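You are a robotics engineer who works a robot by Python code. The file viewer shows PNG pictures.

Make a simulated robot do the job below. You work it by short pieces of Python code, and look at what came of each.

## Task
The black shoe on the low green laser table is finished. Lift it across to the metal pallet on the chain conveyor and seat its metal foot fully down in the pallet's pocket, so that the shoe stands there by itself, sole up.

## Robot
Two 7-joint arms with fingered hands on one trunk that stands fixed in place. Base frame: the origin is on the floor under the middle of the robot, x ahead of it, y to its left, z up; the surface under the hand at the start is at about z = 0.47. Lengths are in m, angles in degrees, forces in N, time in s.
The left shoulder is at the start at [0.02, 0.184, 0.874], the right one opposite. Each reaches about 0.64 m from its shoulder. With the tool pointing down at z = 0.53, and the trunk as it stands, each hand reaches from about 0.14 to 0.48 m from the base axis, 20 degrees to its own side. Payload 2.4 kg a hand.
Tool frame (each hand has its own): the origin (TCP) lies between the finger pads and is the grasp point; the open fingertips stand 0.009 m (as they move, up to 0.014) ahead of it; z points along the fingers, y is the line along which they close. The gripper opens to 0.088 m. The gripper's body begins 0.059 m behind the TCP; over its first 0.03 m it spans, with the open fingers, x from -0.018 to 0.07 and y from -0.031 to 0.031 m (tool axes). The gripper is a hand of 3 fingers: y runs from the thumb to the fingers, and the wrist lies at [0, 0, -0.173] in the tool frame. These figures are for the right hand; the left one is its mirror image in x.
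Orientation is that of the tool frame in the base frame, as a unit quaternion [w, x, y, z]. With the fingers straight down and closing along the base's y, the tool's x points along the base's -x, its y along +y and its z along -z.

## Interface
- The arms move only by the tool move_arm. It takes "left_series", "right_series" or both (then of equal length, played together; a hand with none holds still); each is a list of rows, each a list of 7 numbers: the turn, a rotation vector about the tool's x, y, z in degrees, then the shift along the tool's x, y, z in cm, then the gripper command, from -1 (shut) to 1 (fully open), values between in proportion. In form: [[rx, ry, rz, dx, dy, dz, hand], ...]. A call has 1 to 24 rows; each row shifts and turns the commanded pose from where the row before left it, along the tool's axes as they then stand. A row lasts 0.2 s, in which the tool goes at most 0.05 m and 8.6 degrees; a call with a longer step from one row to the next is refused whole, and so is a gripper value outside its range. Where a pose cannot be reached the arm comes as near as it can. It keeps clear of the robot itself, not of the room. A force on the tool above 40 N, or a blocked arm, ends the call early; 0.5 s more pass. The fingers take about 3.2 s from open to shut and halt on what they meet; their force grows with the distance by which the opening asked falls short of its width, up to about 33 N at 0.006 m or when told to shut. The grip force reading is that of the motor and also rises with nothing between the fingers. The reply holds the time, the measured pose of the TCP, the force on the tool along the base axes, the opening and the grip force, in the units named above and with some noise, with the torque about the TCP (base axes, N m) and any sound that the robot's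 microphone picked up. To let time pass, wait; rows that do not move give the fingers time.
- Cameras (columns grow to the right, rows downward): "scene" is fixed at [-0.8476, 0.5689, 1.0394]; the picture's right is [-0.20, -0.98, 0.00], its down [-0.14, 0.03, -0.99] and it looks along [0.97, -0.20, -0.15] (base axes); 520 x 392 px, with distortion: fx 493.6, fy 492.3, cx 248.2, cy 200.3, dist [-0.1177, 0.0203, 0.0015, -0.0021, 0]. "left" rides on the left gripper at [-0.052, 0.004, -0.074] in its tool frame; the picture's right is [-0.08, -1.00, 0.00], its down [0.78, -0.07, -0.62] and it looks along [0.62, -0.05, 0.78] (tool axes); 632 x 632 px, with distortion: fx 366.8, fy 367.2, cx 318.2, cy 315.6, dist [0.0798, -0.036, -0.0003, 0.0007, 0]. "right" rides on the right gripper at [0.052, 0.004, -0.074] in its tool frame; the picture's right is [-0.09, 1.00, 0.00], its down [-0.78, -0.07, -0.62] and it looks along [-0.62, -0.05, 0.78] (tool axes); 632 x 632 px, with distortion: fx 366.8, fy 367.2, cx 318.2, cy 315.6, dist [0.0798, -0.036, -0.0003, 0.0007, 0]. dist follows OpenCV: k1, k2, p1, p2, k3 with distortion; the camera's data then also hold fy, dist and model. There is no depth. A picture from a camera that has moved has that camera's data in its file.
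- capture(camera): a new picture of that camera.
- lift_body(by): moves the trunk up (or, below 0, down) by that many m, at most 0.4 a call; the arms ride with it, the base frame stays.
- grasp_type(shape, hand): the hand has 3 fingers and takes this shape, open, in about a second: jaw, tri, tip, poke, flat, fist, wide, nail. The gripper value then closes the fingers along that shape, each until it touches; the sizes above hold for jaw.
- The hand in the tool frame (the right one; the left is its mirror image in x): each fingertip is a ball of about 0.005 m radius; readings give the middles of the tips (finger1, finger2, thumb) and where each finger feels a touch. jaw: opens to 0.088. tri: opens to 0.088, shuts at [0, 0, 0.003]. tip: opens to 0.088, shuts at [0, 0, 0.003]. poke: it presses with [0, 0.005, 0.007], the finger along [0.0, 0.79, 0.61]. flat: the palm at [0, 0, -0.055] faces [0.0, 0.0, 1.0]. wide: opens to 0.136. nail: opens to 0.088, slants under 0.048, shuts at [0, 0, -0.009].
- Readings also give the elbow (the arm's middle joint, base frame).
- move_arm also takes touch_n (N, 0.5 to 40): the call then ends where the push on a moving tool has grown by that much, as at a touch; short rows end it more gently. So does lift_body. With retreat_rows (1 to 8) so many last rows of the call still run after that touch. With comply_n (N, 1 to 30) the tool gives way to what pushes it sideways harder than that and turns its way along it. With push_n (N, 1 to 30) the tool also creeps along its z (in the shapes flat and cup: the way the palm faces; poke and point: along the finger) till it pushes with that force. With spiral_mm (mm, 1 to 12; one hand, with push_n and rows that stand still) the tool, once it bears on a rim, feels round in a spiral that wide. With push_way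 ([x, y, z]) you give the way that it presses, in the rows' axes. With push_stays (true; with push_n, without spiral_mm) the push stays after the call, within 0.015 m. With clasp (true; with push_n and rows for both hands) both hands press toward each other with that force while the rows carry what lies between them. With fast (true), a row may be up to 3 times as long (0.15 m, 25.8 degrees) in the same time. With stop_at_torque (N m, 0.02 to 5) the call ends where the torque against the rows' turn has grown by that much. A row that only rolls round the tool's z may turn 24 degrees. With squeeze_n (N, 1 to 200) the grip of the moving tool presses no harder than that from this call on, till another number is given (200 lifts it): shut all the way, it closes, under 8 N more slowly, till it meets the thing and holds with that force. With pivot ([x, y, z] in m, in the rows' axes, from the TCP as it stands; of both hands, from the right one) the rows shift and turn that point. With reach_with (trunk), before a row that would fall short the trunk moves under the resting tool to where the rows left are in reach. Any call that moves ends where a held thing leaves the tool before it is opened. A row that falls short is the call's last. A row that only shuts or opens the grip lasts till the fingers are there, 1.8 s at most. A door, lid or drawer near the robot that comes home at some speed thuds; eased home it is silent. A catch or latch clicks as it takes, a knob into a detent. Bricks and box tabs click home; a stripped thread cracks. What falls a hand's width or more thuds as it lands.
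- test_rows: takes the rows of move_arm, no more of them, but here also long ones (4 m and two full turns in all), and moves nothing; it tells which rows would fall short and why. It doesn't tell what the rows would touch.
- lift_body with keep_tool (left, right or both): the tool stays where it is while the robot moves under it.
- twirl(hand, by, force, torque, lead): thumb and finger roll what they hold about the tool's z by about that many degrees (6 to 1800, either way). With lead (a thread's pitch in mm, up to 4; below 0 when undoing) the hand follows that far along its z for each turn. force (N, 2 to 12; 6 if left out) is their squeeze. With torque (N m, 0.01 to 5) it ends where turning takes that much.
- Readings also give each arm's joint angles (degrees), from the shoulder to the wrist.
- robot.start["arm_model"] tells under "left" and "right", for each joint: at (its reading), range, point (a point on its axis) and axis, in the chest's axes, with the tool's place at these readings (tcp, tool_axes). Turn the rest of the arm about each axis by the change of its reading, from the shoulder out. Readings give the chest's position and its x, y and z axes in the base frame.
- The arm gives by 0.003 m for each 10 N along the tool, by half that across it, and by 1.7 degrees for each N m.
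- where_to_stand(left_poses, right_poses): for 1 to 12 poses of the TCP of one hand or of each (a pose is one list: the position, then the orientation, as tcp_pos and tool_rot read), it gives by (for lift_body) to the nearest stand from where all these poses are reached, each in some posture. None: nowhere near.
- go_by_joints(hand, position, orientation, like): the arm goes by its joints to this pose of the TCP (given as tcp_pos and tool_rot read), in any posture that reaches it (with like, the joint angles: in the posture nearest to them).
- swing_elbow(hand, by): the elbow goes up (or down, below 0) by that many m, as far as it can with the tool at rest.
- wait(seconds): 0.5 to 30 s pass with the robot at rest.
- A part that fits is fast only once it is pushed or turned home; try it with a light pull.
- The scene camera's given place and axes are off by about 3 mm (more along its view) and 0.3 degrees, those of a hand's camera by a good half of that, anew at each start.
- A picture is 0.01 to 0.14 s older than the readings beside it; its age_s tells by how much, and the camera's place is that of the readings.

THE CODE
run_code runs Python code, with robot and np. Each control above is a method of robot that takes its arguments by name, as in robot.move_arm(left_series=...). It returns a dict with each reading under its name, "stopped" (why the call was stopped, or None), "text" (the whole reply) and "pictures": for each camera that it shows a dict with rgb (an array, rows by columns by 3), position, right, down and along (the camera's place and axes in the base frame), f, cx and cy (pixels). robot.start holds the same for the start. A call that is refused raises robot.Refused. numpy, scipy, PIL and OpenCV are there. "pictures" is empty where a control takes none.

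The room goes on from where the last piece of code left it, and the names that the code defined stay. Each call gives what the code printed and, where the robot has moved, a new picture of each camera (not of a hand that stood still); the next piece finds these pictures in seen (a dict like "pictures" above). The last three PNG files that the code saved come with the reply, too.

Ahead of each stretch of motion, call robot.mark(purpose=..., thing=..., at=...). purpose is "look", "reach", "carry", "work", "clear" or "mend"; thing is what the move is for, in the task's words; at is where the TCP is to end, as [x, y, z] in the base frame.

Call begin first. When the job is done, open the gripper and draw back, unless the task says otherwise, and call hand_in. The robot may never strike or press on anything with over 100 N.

Request:
begin()

```text
The code runs in /workdir/runs/start0.
time_s: 0.0
left_tcp_pos: [0.244, 0.3722, 1.0331]
left_tool_rot: [0.0, -0.001, 1.0, 0.0]
left_contact_force: [0.0, 0.2, 0.0]
left_torque: [0.09, -0.01, 0.0]
left_gripper_width: 0.0878
left_grip_force: 0.0
left_shape: jaw
left_fingertips: [[-0.008, 0.0485, 0.0034], [0.0081, 0.0489, 0.003], [-0.0004, -0.0499, 0.0023]]
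left_joint angles: [161.0, 7.5, -53.0, 46.9, 11.9, -115.2, 42.5]
left_elbow: [0.1111, 0.234, 1.0922]
right_tcp_pos: [0.2737, 0.0321, 1.0071]
right_tool_rot: [0.0, -0.001, 1.0, 0.0]
right_contact_force: [0.1, -0.1, 0.6]
right_torque: [0.0, -0.01, 0.02]
right_gripper_width: 0.0879
right_grip_force: 0.0
right_shape: jaw
right_fingertips: [[0.0078, 0.0499, 0.004], [-0.0073, 0.0495, 0.0038], [-0.0005, -0.0496, 0.0031]]
right_joint angles: [154.7, -16.8, 44.2, 36.4, -7.0, -113.9, -46.5]
right_elbow: [0.1319, -0.0974, 1.0668]
trunk travel left (down, up): [-0.087, 0.743]
chest position: [0.0003, -0.0002, 0.8732]
chest axes: [[1.0, -0.0002, -0.0002], [0.0002, 1.0, -0.0001], [0.0002, 0.0001, 1.0]]
at 0 s; pictures: scene, right, left
```

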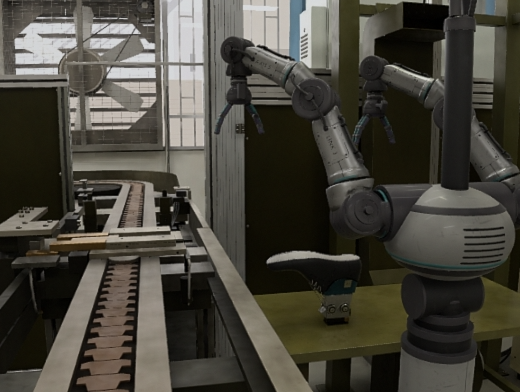

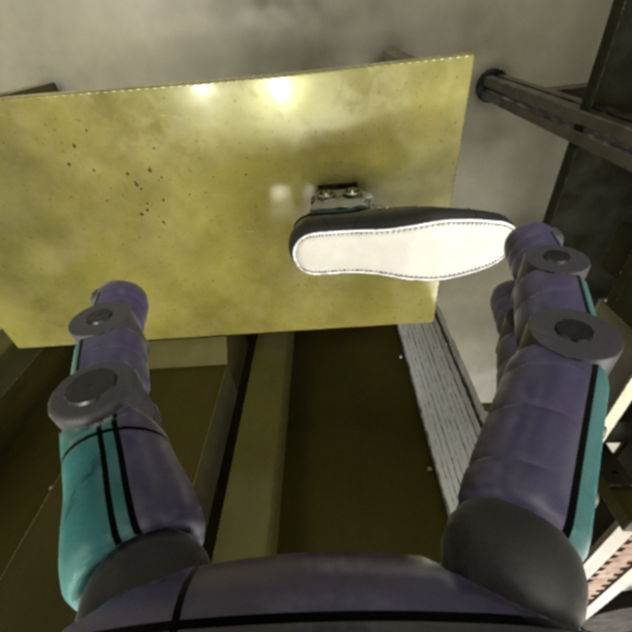

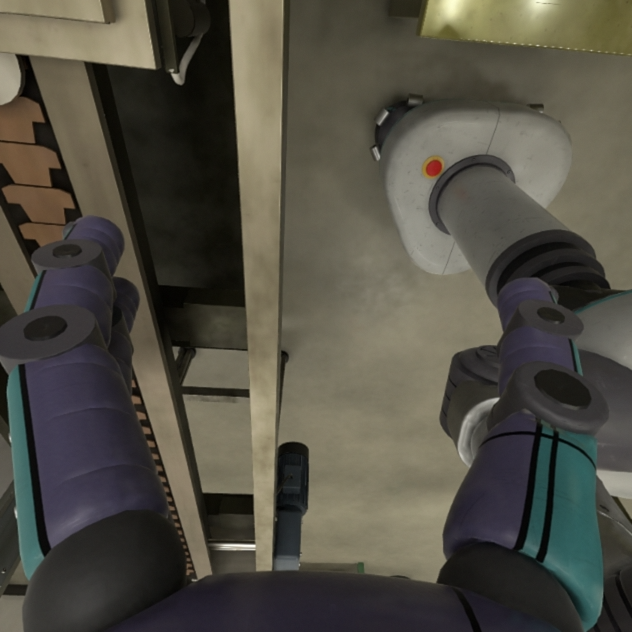

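```python
from PIL import Image
import cv2, os
S=robot.start
print(S.keys())
for k,v in S['pictures'].items():
    print(k,{a:(b if a!='rgb' else b.shape) for a,b in v.items()})
print(S['arm_model'])
def save(img,name,box=None,s=3):
    im=Image.fromarray(img)
    if box: im=im.crop(box)
    im=im.resize((int(im.width*s),int(im.height*s)),Image.BICUBIC); im.save(name)
P=S['pictures']
save(P['scene']['rgb'],'a.png',None,2.5)
save(P['scene']['rgb'],'b.png',(0,170,240,320),6)
save(P['scene']['rgb'],'c.png',(240,220,420,360),7)
print(os.getcwd(),os.listdir('.'))
```

```text
dict_keys(['stopped', 'text', 'time_s', 'left_tcp_pos', 'left_tool_rot', 'left_contact_force', 'left_torque', 'left_gripper_width', 'left_grip_force', 'left_shape', 'left_fingertips', 'left_joint angles', 'left_elbow', 'right_tcp_pos', 'right_tool_rot', 'right_contact_force', 'right_torque', 'right_gripper_width', 'right_grip_force', 'right_shape', 'right_fingertips', 'right_joint angles', 'right_elbow', 'trunk travel left (down, up)', 'chest position', 'chest axes', 'pictures', 'arm_model'])
scene {'position': array([-0.8476,  0.5689,  1.0394]), 'right': array([-0.201 , -0.9796,  0.    ]), 'down': array([-0.1447,  0.0297, -0.989 ]), 'along': array([ 0.9689, -0.1988, -0.1477]), 'f': 493.6, 'cx': 248.2, 'cy': 200.3, 'fy': 492.3, 'dist': array([-0.1177,  0.0203,  0.0015, -0.0021,  0.    ]), 'model': 'radial', 'age_s': 0.021, 'rgb': (392, 520, 3)}
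right {'position': array([0.22  , 0.036 , 1.0823]), 'right': array([0.0848, 0.9964, 0.0014]), 'down': array([ 0.7804, -0.0673,  0.6217]), 'along': array([ 0.6195, -0.0516, -0.7833]), 'f': 366.8, 'cx': 318.2, 'cy': 315.6, 'fy': 367.2, 'dist': array([ 0.0798, -0.036 , -0.0003,  0.0007,  0.    ]), 'model': 'radial', 'age_s': 0.028, 'rgb': (632, 632, 3)}
left {'position': array([0.2955, 0.3745, 1.1083]), 'right': array([ 8.410e-02, -9.965e-01, -7.000e-04]), 'down': array([-0.7806, -0.0663,  0.6215]), 'along': array([-0.6194, -0.0518, -0.7833]), 'f': 366.8, 'cx': 318.2, 'cy': 315.6, 'fy': 367.2, 'dist': array([ 0.0798, -0.036 , -0.0003,  0.0007,  0.    ]), 'model': 'radial', 'age_s': 0.044, 'rgb': (632, 632, 3)}
{'left': {'at': [160.96, 7.5, -52.99, 46.86, 11.86, -115.17, 42.53], 'range': [[-66.0, 170.0], [-23.0, 147.0], [-147.0, 147.0], [2.0, 144.0], [-164.0, 164.0], [-115.0, 115.0], [-172.0, 172.0]], 'point': [[0.0198, 0.1231, 0.0002], [0.0198, 0.1842, 0.0003], [0.043, 0.1936, 0.0675], [0.1112, 0.2362, 0.2167], [0.151, 0.2716, 0.27], [0.2428, 0.3717, 0.3339], [0.2428, 0.3717, 0.2789]], 'axis': [[0.0, -1.0, -0.0001], [-0.9453, 0.0, 0.3261], [-0.3233, -0.1305, -0.9373], [-0.7805, 0.5968, 0.1862], [-0.6115, -0.6669, -0.4258], [0.7371, -0.6758, -0.0002], [-0.0003, -0.0006, 1.0]], 'slides': [False, False, False, False, False, False, False], 'tcp': [0.2429, 0.3718, 0.1609], 'tool_axes': [[-1.0, -0.0002, -0.0003], [-0.0002, 1.0, 0.0006], [0.0003, 0.0006, -1.0]]}, 'right': {'at': [154.67, -16.82, 44.24, 36.42, -6.99, -113.94, -46.47], 'range': [[-66.0, 170.0], [-23.0, 147.0], [-147.0, 147.0], [2.0, 144.0], [-164.0, 164.0], [-115.0, 115.0], [-172.0, 172.0]], 'point': [[0.0198, -0.1233, 0.0002], [0.0198, -0.1844, 0.0002], [0.0492, -0.1637, 0.0623], [0.1324, -0.0977, 0.1944], [0.1738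, -0.0629, 0.2469], [0.2733, 0.0316, 0.3078], [0.2733, 0.0316, 0.2528]], 'axis': [[0.0, -1.0, -0.0001], [0.904, 0.0001, -0.4276], [0.4093, 0.2892, 0.8653], [-0.7193, 0.6857, 0.1111], [0.6626, 0.6293, 0.4061], [0.6886, -0.7251, 0.0001], [0.0003, 0.0001, -1.0]], 'slides': [False, False, False, False, False, False, False], 'tcp': [0.2733, 0.0316, 0.1347], 'tool_axes': [[-1.0, 0.0002, -0.0003], [0.0002, 1.0, 0.0001], [0.0003, 0.0001, -1.0]]}}
/workdir/runs/start0 ['now.json', '.link', '.new', 'a.png', '.mark', 'c.png', '.shown', 'printed.txt', 'pics', 'b.png']
at 0 s; pictures: a.png, b.png, c.png
```

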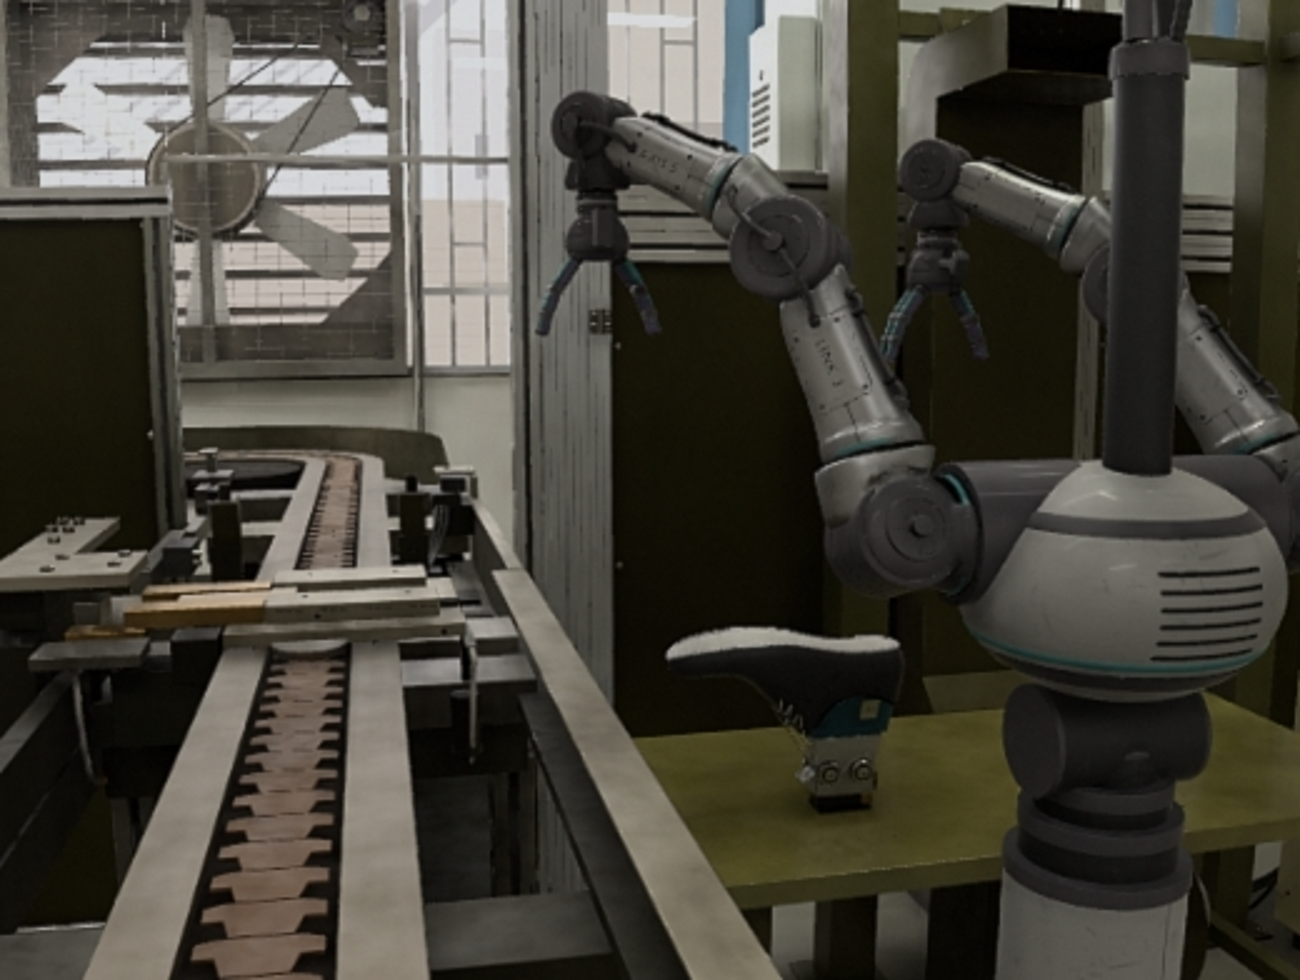

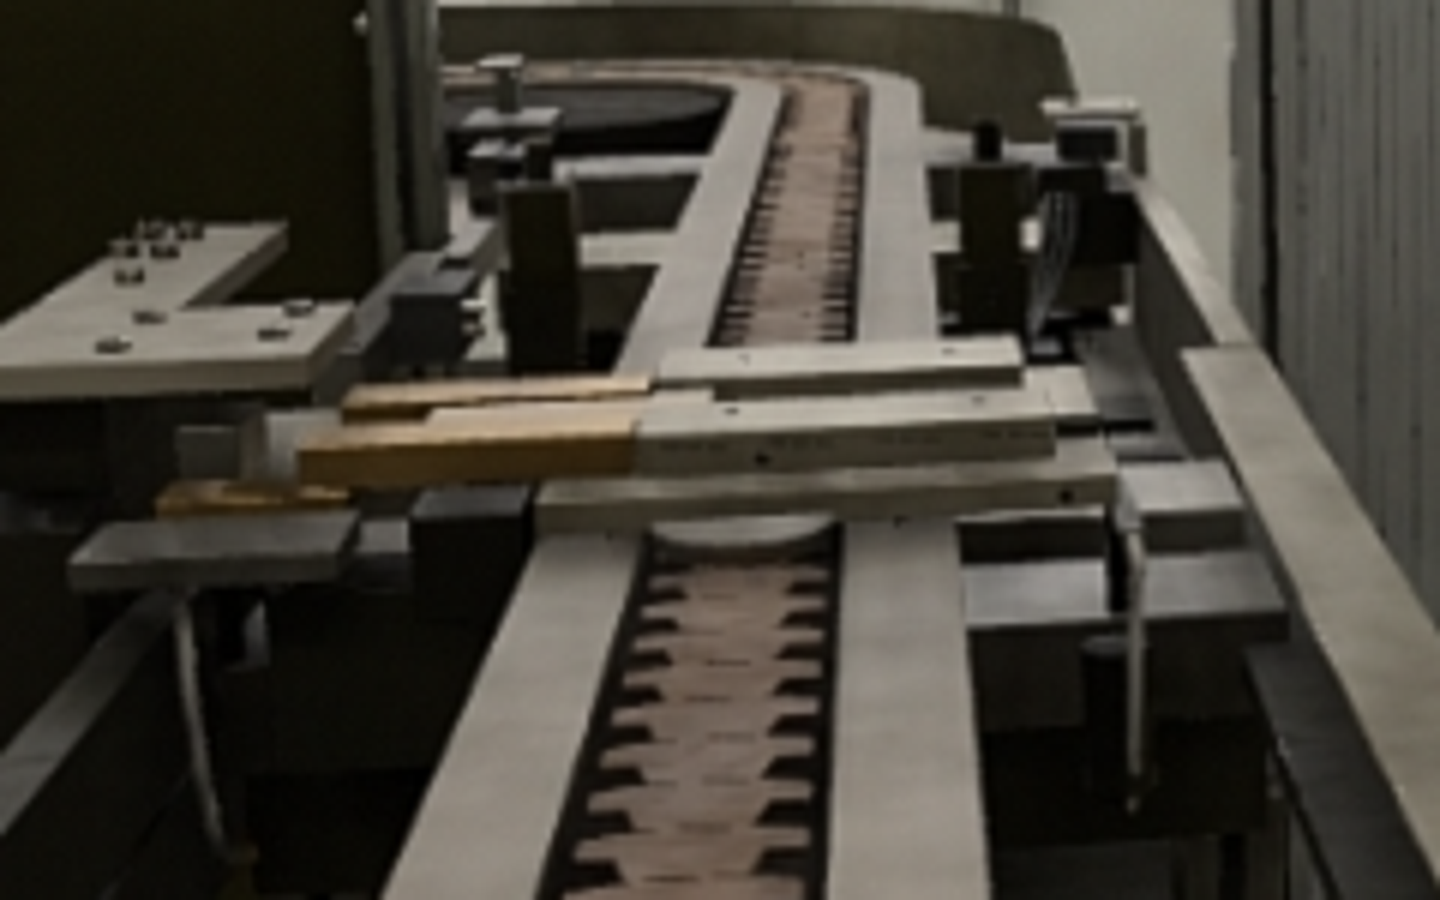

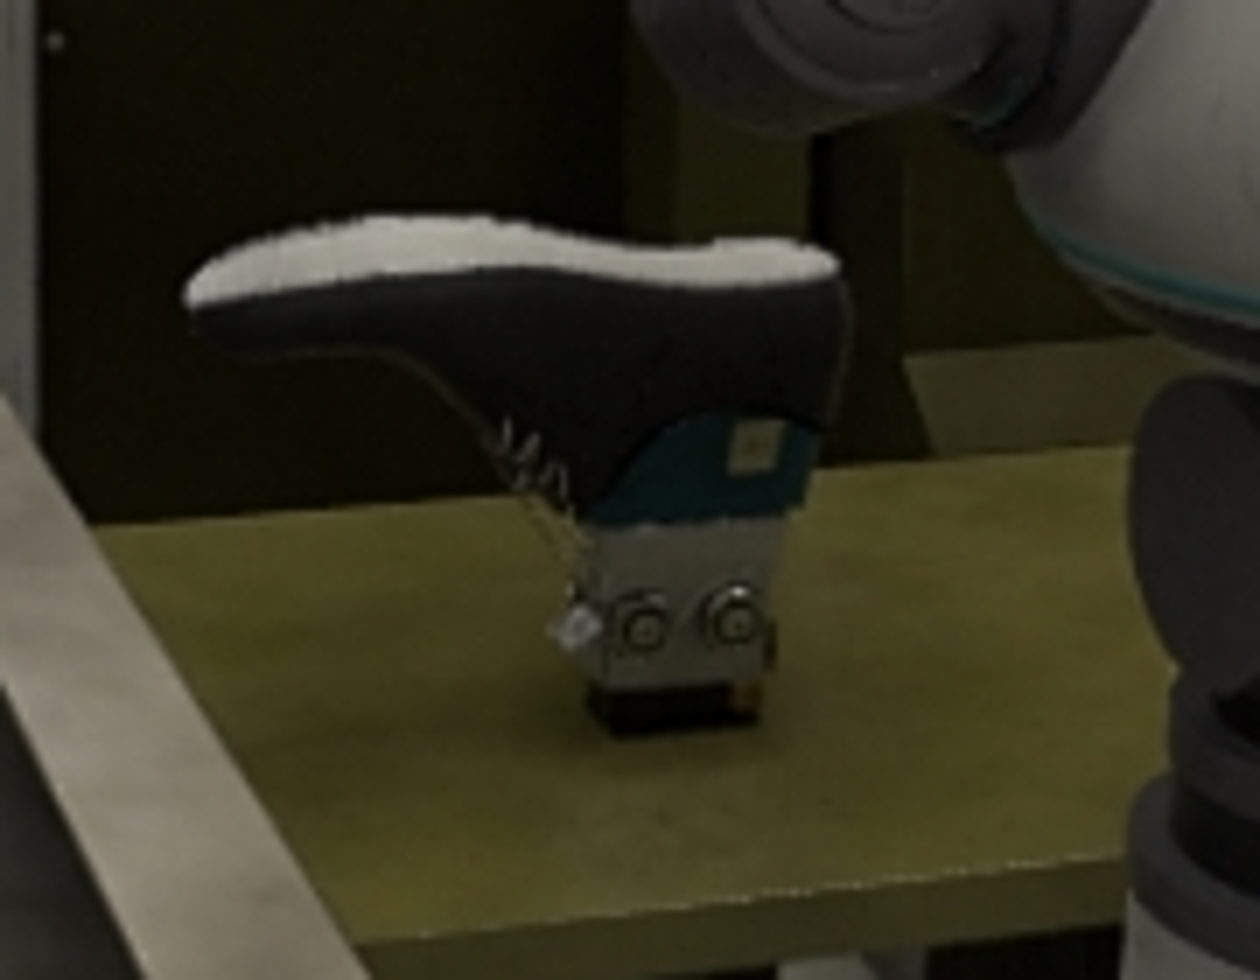

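```python
def ray(c,uv):
    K=np.array([[c['f'],0,c['cx']],[0,c['fy'],c['cy']],[0,0,1]])
    p=cv2.undistortPoints(np.array([[uv]],float),K,np.array(c['dist']))[0,0]
    d=c['right']*p[0]+c['down']*p[1]+c['along']
    return np.array(c['position']),d/np.linalg.norm(d)
def onz(c,uv,z):
    o,d=ray(c,uv); return o+d*(z-o[2])/d[2]
def tri(*obs):
    A=np.zeros((3,3));b=np.zeros(3);R=[]
    for c,uv in obs:
        o,d=ray(c,uv);M=np.eye(3)-np.outer(d,d);A+=M;b+=M@o;R.append((o,M))
    p=np.linalg.solve(A,b)
    return p,[float(np.linalg.norm(M@(p-o))) for o,M in R]
def proj(c,p):
    p=np.atleast_2d(p)-c['position']
    q=np.stack([p@c['right'],p@c['down'],p@c['along']],1)
    K=np.array([[c['f'],0,c['cx']],[0,c['fy'],c['cy']],[0,0,1]])
    uv,_=cv2.projectPoints(q.astype(float),np.zeros(3),np.zeros(3),K,np.array(c['dist']))
    return uv[:,0]
from PIL import ImageDraw
def zoom(c,name,box,s=6,gam=1.0,pts=None,grid=10,lines=None):
    img=c['rgb'] if isinstance(c,dict) else c
    img=(255*(img/255.)**gam).astype(np.uint8)
    im=Image.fromarray(img).crop(box); im=im.resize((int(im.width*s),int(im.height*s)),Image.BICUBIC)
    d=ImageDraw.Draw(im)
    f=lambda u,v:((u-box[0]+.5)*s,(v-box[1]+.5)*s)
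    if grid:
        for u in range(-(-box[0]//grid)*grid,box[2],grid):
            x=f(u,0)[0]; d.line([x,0,x,8],fill=(255,255,0)); d.text((x+2,8),str(u),fill=(255,255,0))
        for v in range(-(-box[1]//grid)*grid,box[3],grid):
            y=f(0,v)[1]; d.line([0,y,8,y],fill=(255,255,0)); d.text((10,y-5),str(v),fill=(255,255,0))
    if pts is not None:
        for u,v in pts:
            x,y=f(u,v); d.ellipse([x-3,y-3,x+3,y+3],outline=(255,0,0))
    if lines is not None:
        for L in lines:
            d.line([f(*q) for q in L],fill=(255,0,0))
    im.save(name)
np.set_printoptions(precision=4,suppress=True)
# average several scene pictures against the grain
def avg(cam,n=8):
    cs=[robot.capture(camera=cam)['pictures'][cam] for i in range(n)]
    c=dict(cs[0]); c['rgb']=np.mean([x['rgb'].astype(float) for x in cs],0).round().astype(np.uint8)
    for k in ('position','right','down','along'): c[k]=np.mean([x[k] for x in cs],0)
    return c
sc0=avg('scene');r0=avg('right');l0=avg('left')
zoom(r0,'a.png',(280,160,530,300),5.5,0.7)
zoom(l0,'b.png',(0,0,240,160),5.5,0.8)
zoom(sc0,'c.png',(260,240,375,335),12,0.55,grid=5)
print(r0['position'],l0['position'])
```

```text
[0.22   0.036  1.0823] [0.2955 0.3745 1.1083]
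at 0 s; pictures: a.png, b.png, c.png
```

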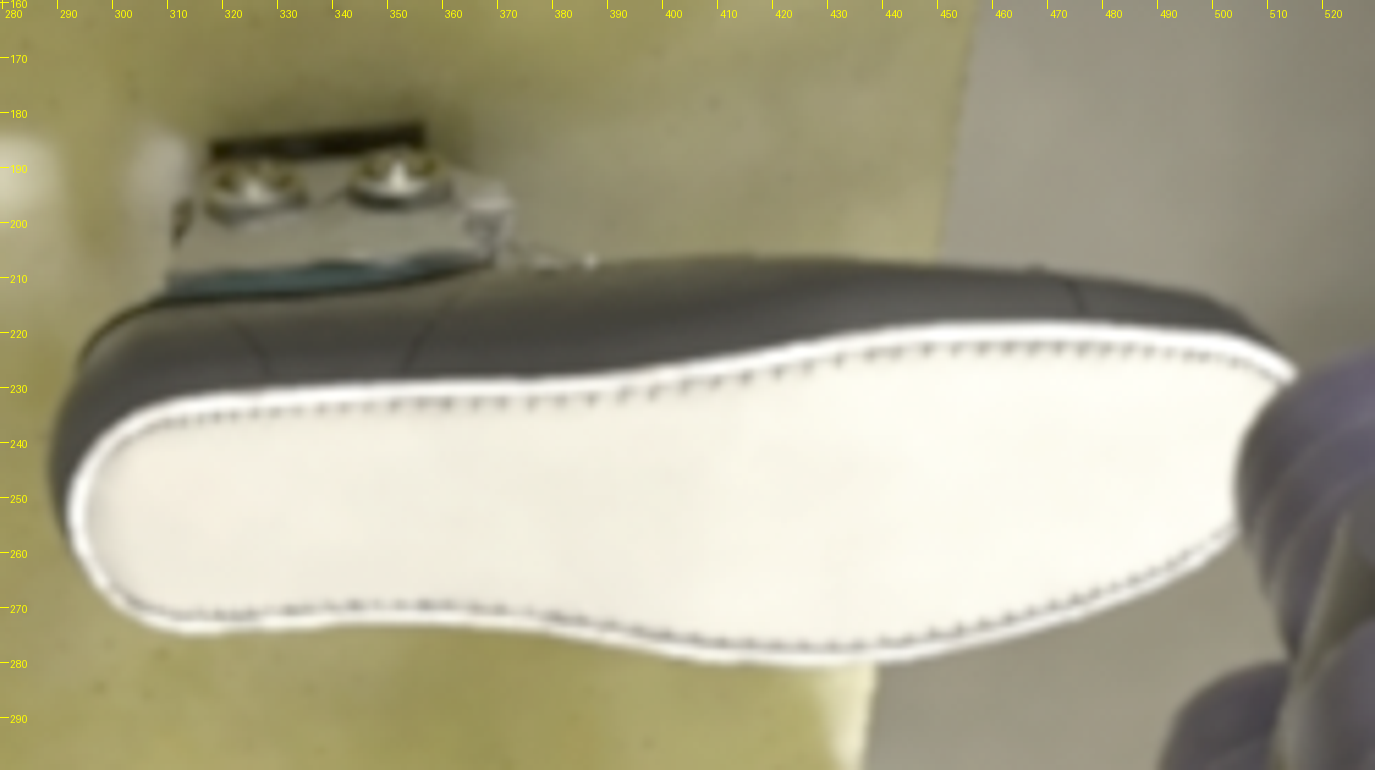

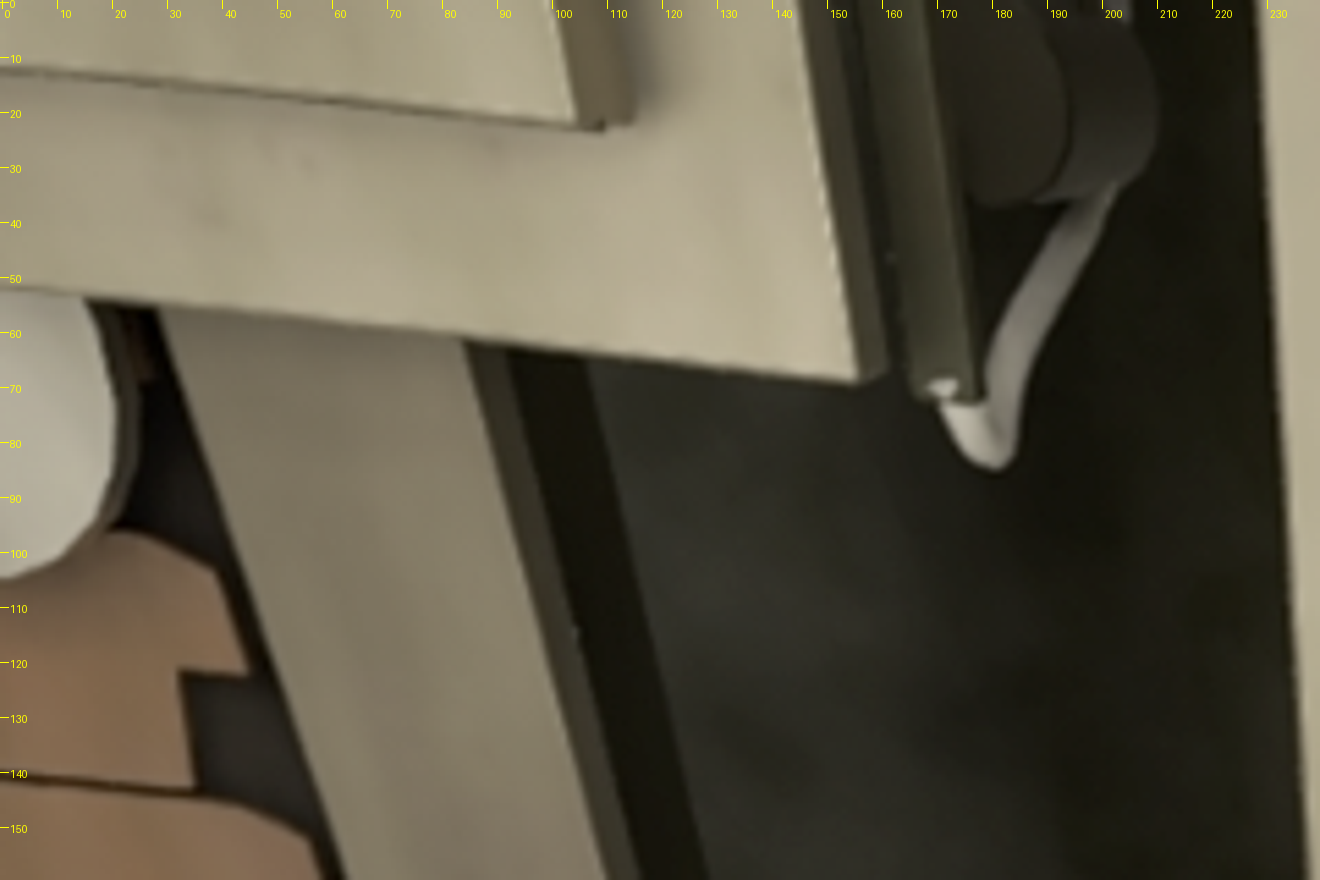

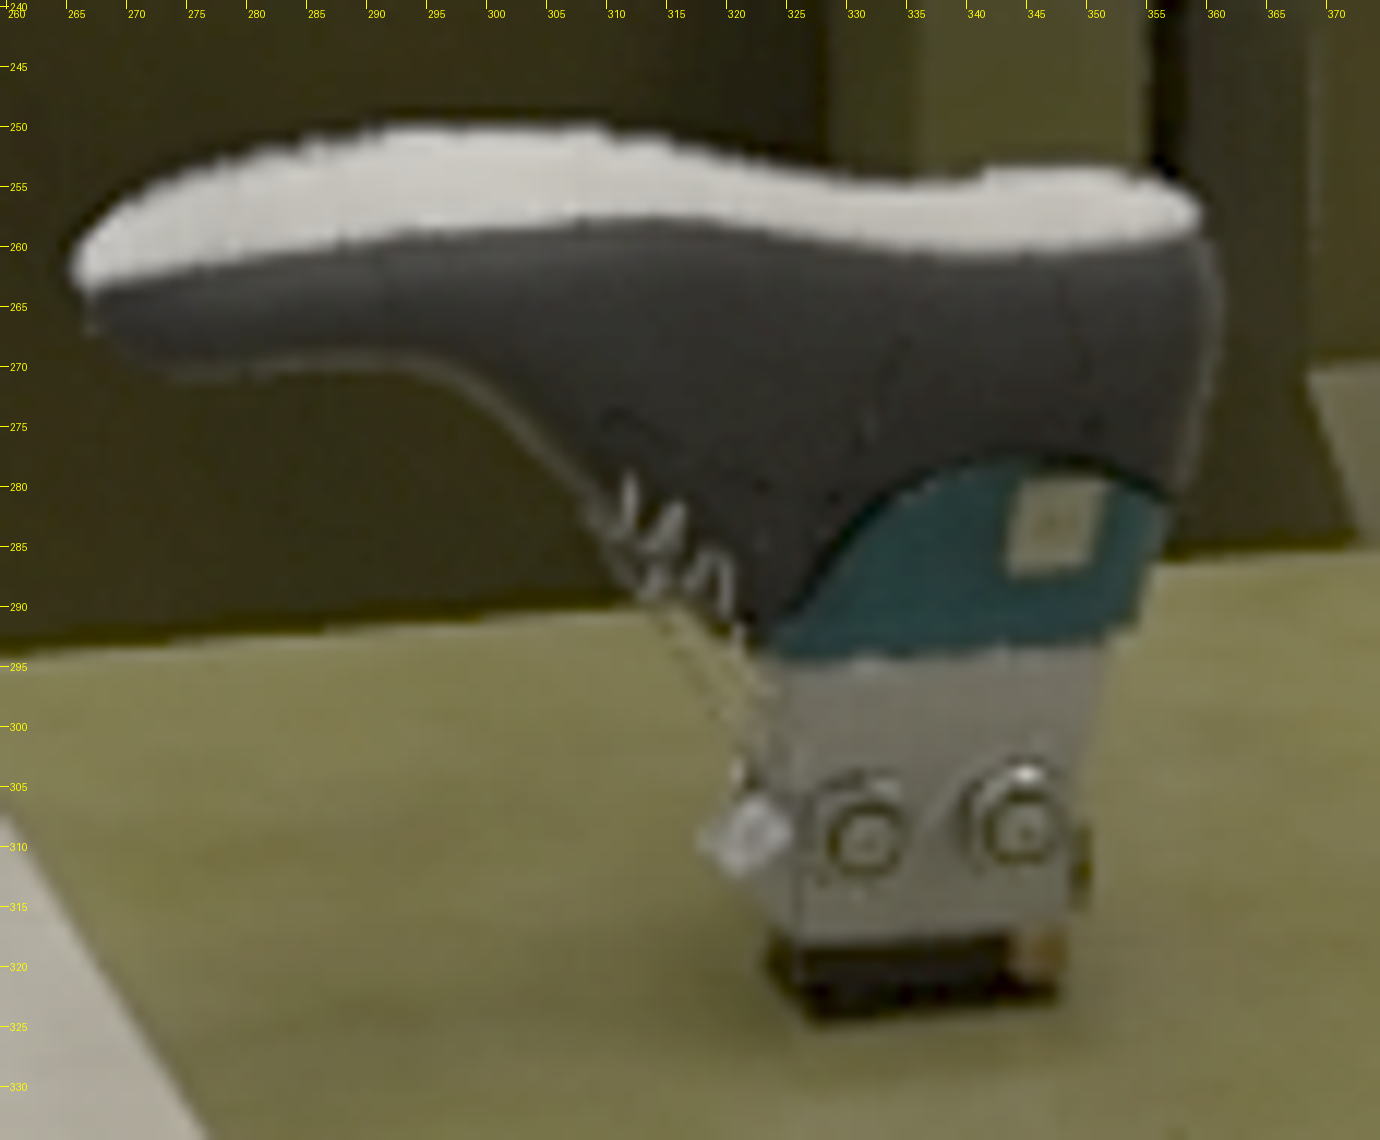

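```python
print('foot near-left bottom',tri((sc0,(326.7,325)),(r0,(356.8,181.6))))
print('foot near-right bottom',tri((sc0,(347.8,323.3)),(r0,(317.5,185.3))))
print('bolt L',tri((sc0,(331.8,309.6)),(r0,(352,191))))
print('bolt R',tri((sc0,(344.8,308.6)),(r0,(325.7,193))))
print('heel',tri((sc0,(359.5,257)),(r0,(292,252))))
print('toe',tri((sc0,(265.5,262)),(r0,(518,236))))
for uv in [(292,252),(310,232),(312,274.5),(340,229.5),(340,273),(370,228),(370,273.5),(400,225.5),(400,279),(440,219),(440,280),(480,218),(480,269),(515,228)]:
    print(uv,onz(r0,uv,0.655))
print('table corners',[onz(r0,uv,0.47) for uv in [(473,55),(434,321),(17,348),(0,97)]])
zoom(sc0,'a.png',(40,215,200,275),9,0.8,grid=5)
zoom(r0,'b.png',(0,0,632,632),2,0.6,grid=50)
zoom(l0,'c.png',(0,0,632,632),2,0.6,grid=50)
```

```text
foot near-left bottom (array([0.4276, 0.0786, 0.473 ]), [0.0040171197721194565, 0.004017119772119514])
foot near-right bottom (array([0.428 , 0.0135, 0.4717]), [0.004791672885751421, 0.004791672885751489])
bolt L (array([0.4241, 0.0668, 0.5208]), [0.004803101780570892, 0.004803101780570886])
bolt R (array([0.4239, 0.0266, 0.5201]), [0.004715780858205702, 0.004715780858205715])
heel (array([ 0.4402, -0.0199,  0.6678]), [0.0049190400780931625, 0.004919040078093115])
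toe (array([0.4444, 0.2566, 0.6688]), [0.0022755708129376167, 0.0022755708129375486])
(292, 252) [ 0.4496 -0.0172  0.655 ]
(310, 232) [0.4237 0.0089 0.655 ]
(312, 274.5) [0.486  0.0055 0.655 ]
(340, 229.5) [0.4236 0.0466 0.655 ]
(340, 273) [0.4869 0.0437 0.655 ]
(370, 228) [0.425  0.0838 0.655 ]
(370, 273.5) [0.4912 0.0842 0.655 ]
(400, 225.5) [0.4251 0.1206 0.655 ]
(400, 279) [0.5038 0.1251 0.655 ]
(440, 219) [0.4213 0.1682 0.655 ]
(440, 280) [0.5103 0.1793 0.655 ]
(480, 218) [0.4247 0.2156 0.655 ]
(480, 269) [0.4976 0.2294 0.655 ]
(515, 228) [0.4421 0.2601 0.655 ]
table corners [array([0.2809, 0.2385, 0.47  ]), array([0.7403, 0.2413, 0.47  ]), array([ 0.7382, -0.6742,  0.47  ]), array([ 0.2758, -0.4169,  0.47  ])]
at 0 s; pictures: a.png, b.png, c.png
```

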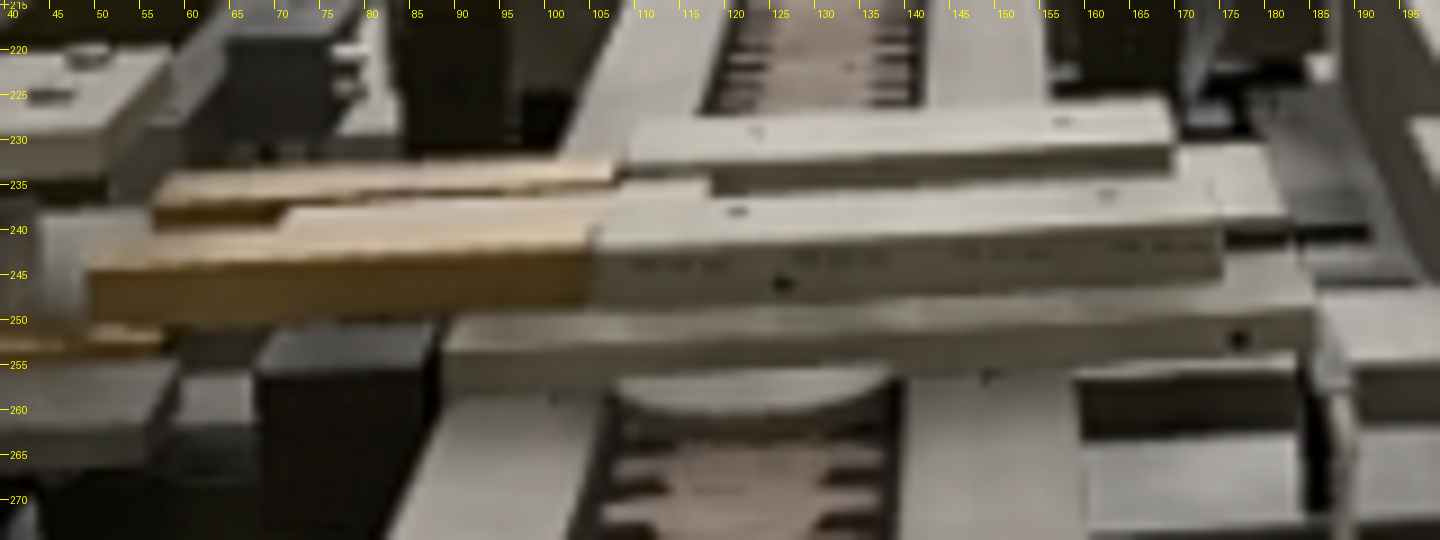

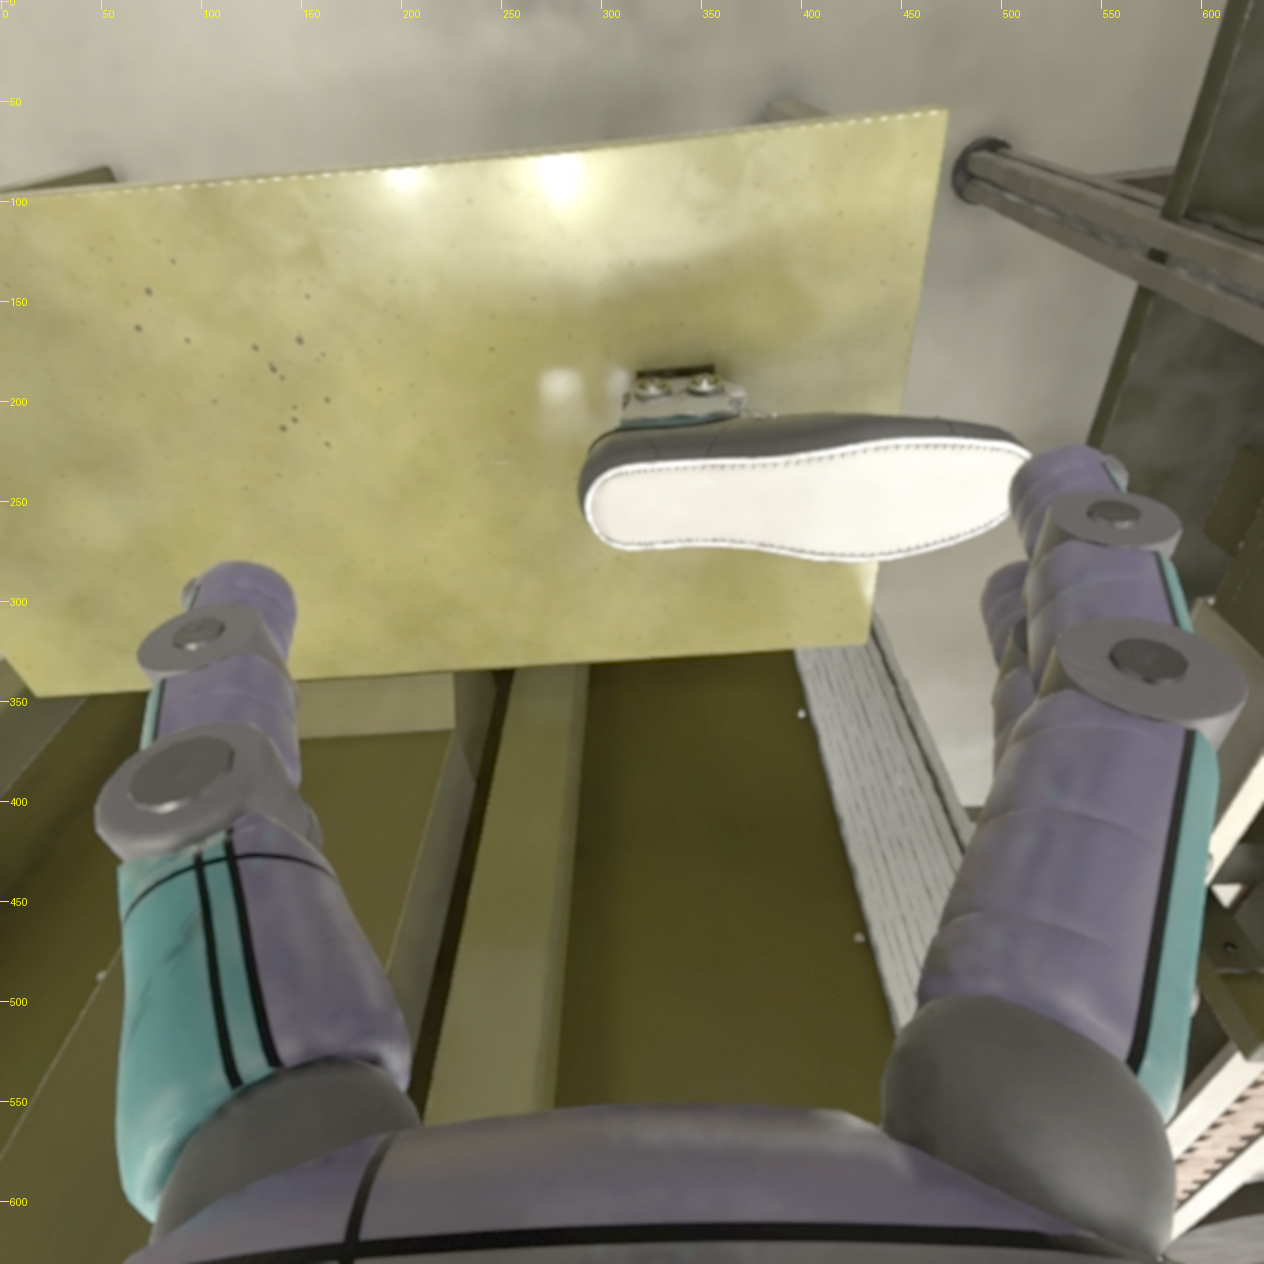

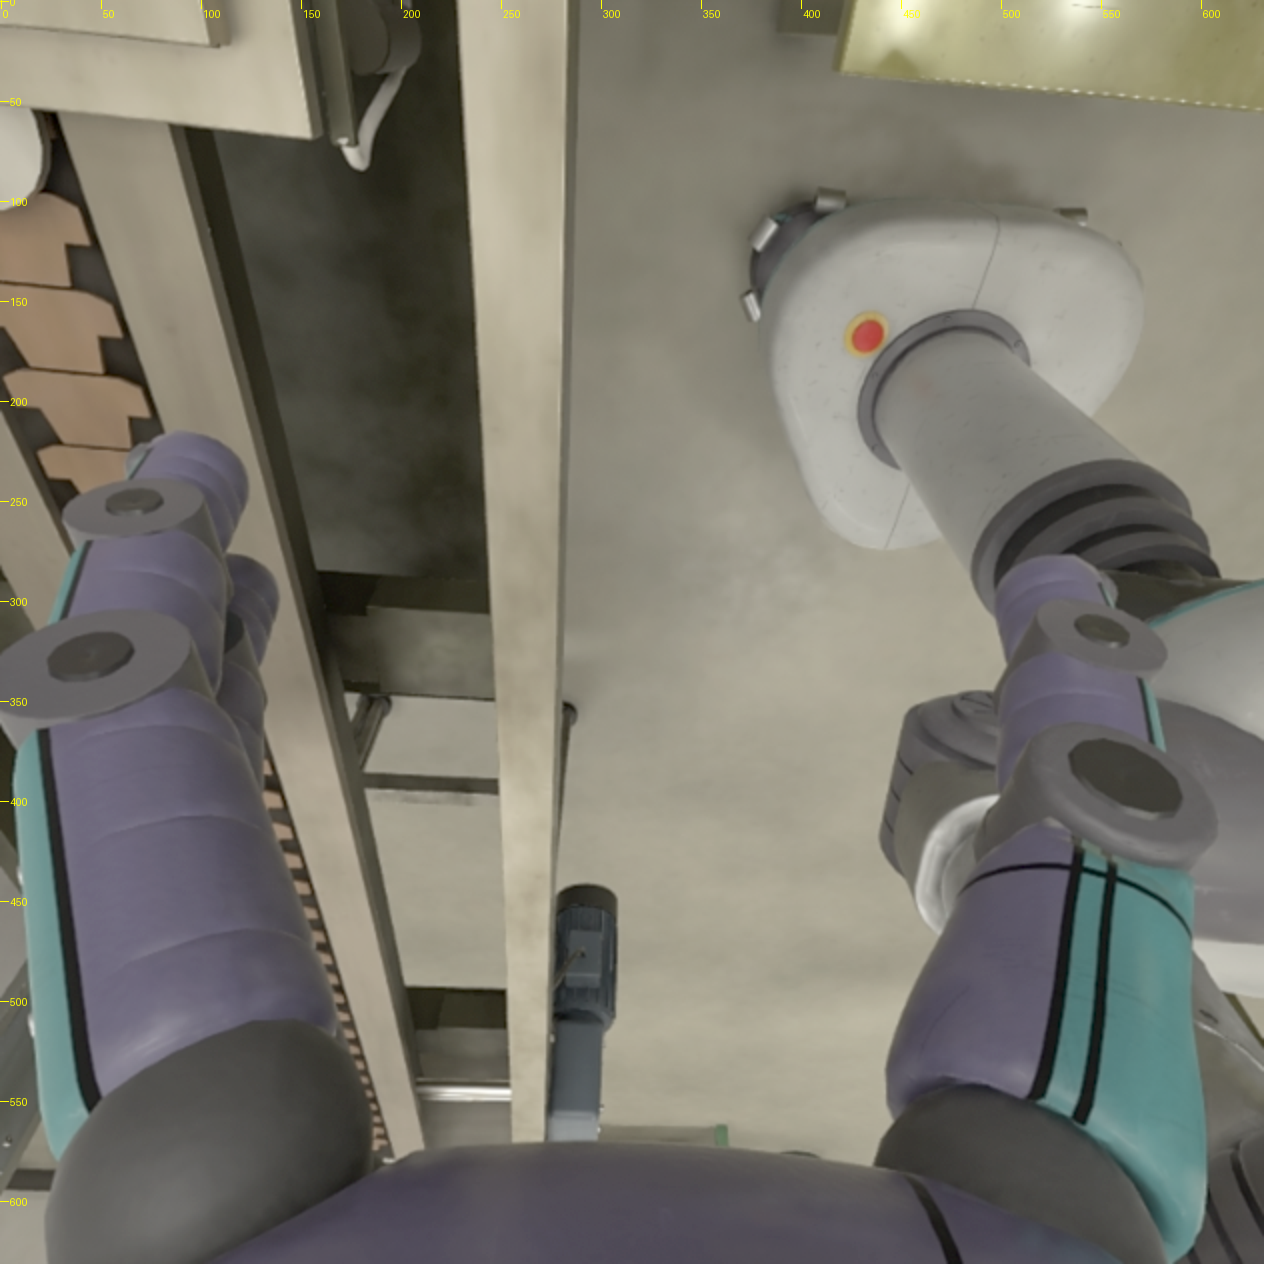

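```python
print('plate corner',tri((sc0,(185.5,248.7)),(l0,(155.5,69))))
print('block corner',tri((sc0,(175.3,238.7)),(l0,(104.3,22))))
print('block corner bottom',tri((sc0,(175.3,245.5)),(l0,(114.5,22))))
print('table corner',tri((r0,(473,55)),(l0,(419,35))))
for z in (0.80,0.81):
  print(z)
  for n,uv in dict(nr=(175.3,238.7),nl=(105,241.7),nl_brass=(49,244.5),nr_far=(173,234),farblk_nr=(169.8,230.3),farblk_fr=(168.7,225.5),farblk_nl=(108,233),farblk_fl=(110,228),pocket_l_far=(118.5,234),pocket_l_near=(118.3,236.5),r_near=(182,238.5),r_far=(178.5,230.5),a=(71,238),b=(58,234),c=(56.5,237.5)).items():
    print(n,onz(sc0,uv,z))
print('rail',[onz(l0,uv,0.85) for uv in [(229,0),(283,0),(245,300),(281,300)]],[onz(sc0,uv,0.85) for uv in [(197,228),(209,228),(283,391),(311,391)]])
print('rail',[onz(l0,uv,0.8) for uv in [(229,0),(283,0),(245,300),(281,300)]],[onz(sc0,uv,0.8) for uv in [(197,228),(209,228),(283,391),(311,391)]])
zoom(sc0,'a.png',(95,218,195,262),14,1.3,grid=5)
zoom(sc0,'b.png',(0,160,320,392),4.4,0.6,grid=20)
```

```text
plate corner (array([0.2521, 0.4921, 0.7656]), [0.0032470901999669902, 0.0032470901999668536])
block corner (array([0.2776, 0.5136, 0.7846]), [0.0037493137973393913, 0.0037493137973394902])
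block corner bottom (array([0.2774, 0.5139, 0.7683]), [0.0035787743665579136, 0.0035787743665582246])
table corner (array([0.2826, 0.2379, 0.4707]), [0.0018418179977646501, 0.0018418179977646])
0.8
nr [0.203  0.5141 0.8   ]
nl [0.2025 0.6624 0.8   ]
nl_brass [0.1973 0.7764 0.8   ]
nr_far [0.2517 0.5165 0.8   ]
farblk_nr [0.2938 0.5217 0.8   ]
farblk_fr [0.3517 0.5216 0.8   ]
farblk_nl [0.2907 0.6626 0.8   ]
farblk_fl [0.3482 0.6621 0.8   ]
pocket_l_far [0.2752 0.6381 0.8   ]
pocket_l_near [0.2488 0.6372 0.8   ]
r_near [0.2021 0.4997 0.8   ]
r_far [0.2876 0.5018 0.8   ]
a [0.2525 0.7396 0.8   ]
b [0.3008 0.7755 0.8   ]
c [0.2636 0.7725 0.8   ]
0.81
nr [0.1591 0.5164 0.81  ]
nl [0.1586 0.6585 0.81  ]
nl_brass [0.1537 0.7678 0.81  ]
nr_far [0.2058 0.5186 0.81  ]
farblk_nr [0.2461 0.5236 0.81  ]
farblk_fr [0.3016 0.5236 0.81  ]
farblk_nl [0.2432 0.6587 0.81  ]
farblk_fl [0.2983 0.6582 0.81  ]
pocket_l_far [0.2283 0.6352 0.81  ]
pocket_l_near [0.203  0.6343 0.81  ]
r_near [0.1583 0.5026 0.81  ]
r_far [0.2401 0.5046 0.81  ]
a [0.2066 0.7325 0.81  ]
b [0.2529 0.7669 0.81  ]
c [0.2171 0.764  0.81  ]
rail [array([0.2967, 0.4216, 0.85  ]), array([0.2992, 0.3935, 0.85  ]), array([0.1031, 0.4221, 0.85  ]), array([0.1057, 0.3911, 0.85  ])] [array([0.0665, 0.48  , 0.85  ]), array([0.062 , 0.4578, 0.85  ]), array([-0.5313,  0.4781,  0.85  ]), array([-0.5358,  0.4582,  0.85  ])]
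rail [array([0.297 , 0.4308, 0.8   ]), array([0.3   , 0.3972, 0.8   ]), array([0.0658, 0.4314, 0.8   ]), array([0.069 , 0.3943, 0.8   ])] [array([0.3078, 0.4566, 0.8   ]), array([0.3022, 0.4285, 0.8   ]), array([-0.4478,  0.4541,  0.8   ]), array([-0.4535,  0.429 ,  0.8   ])]
at 0 s; pictures: a.png, b.png
```

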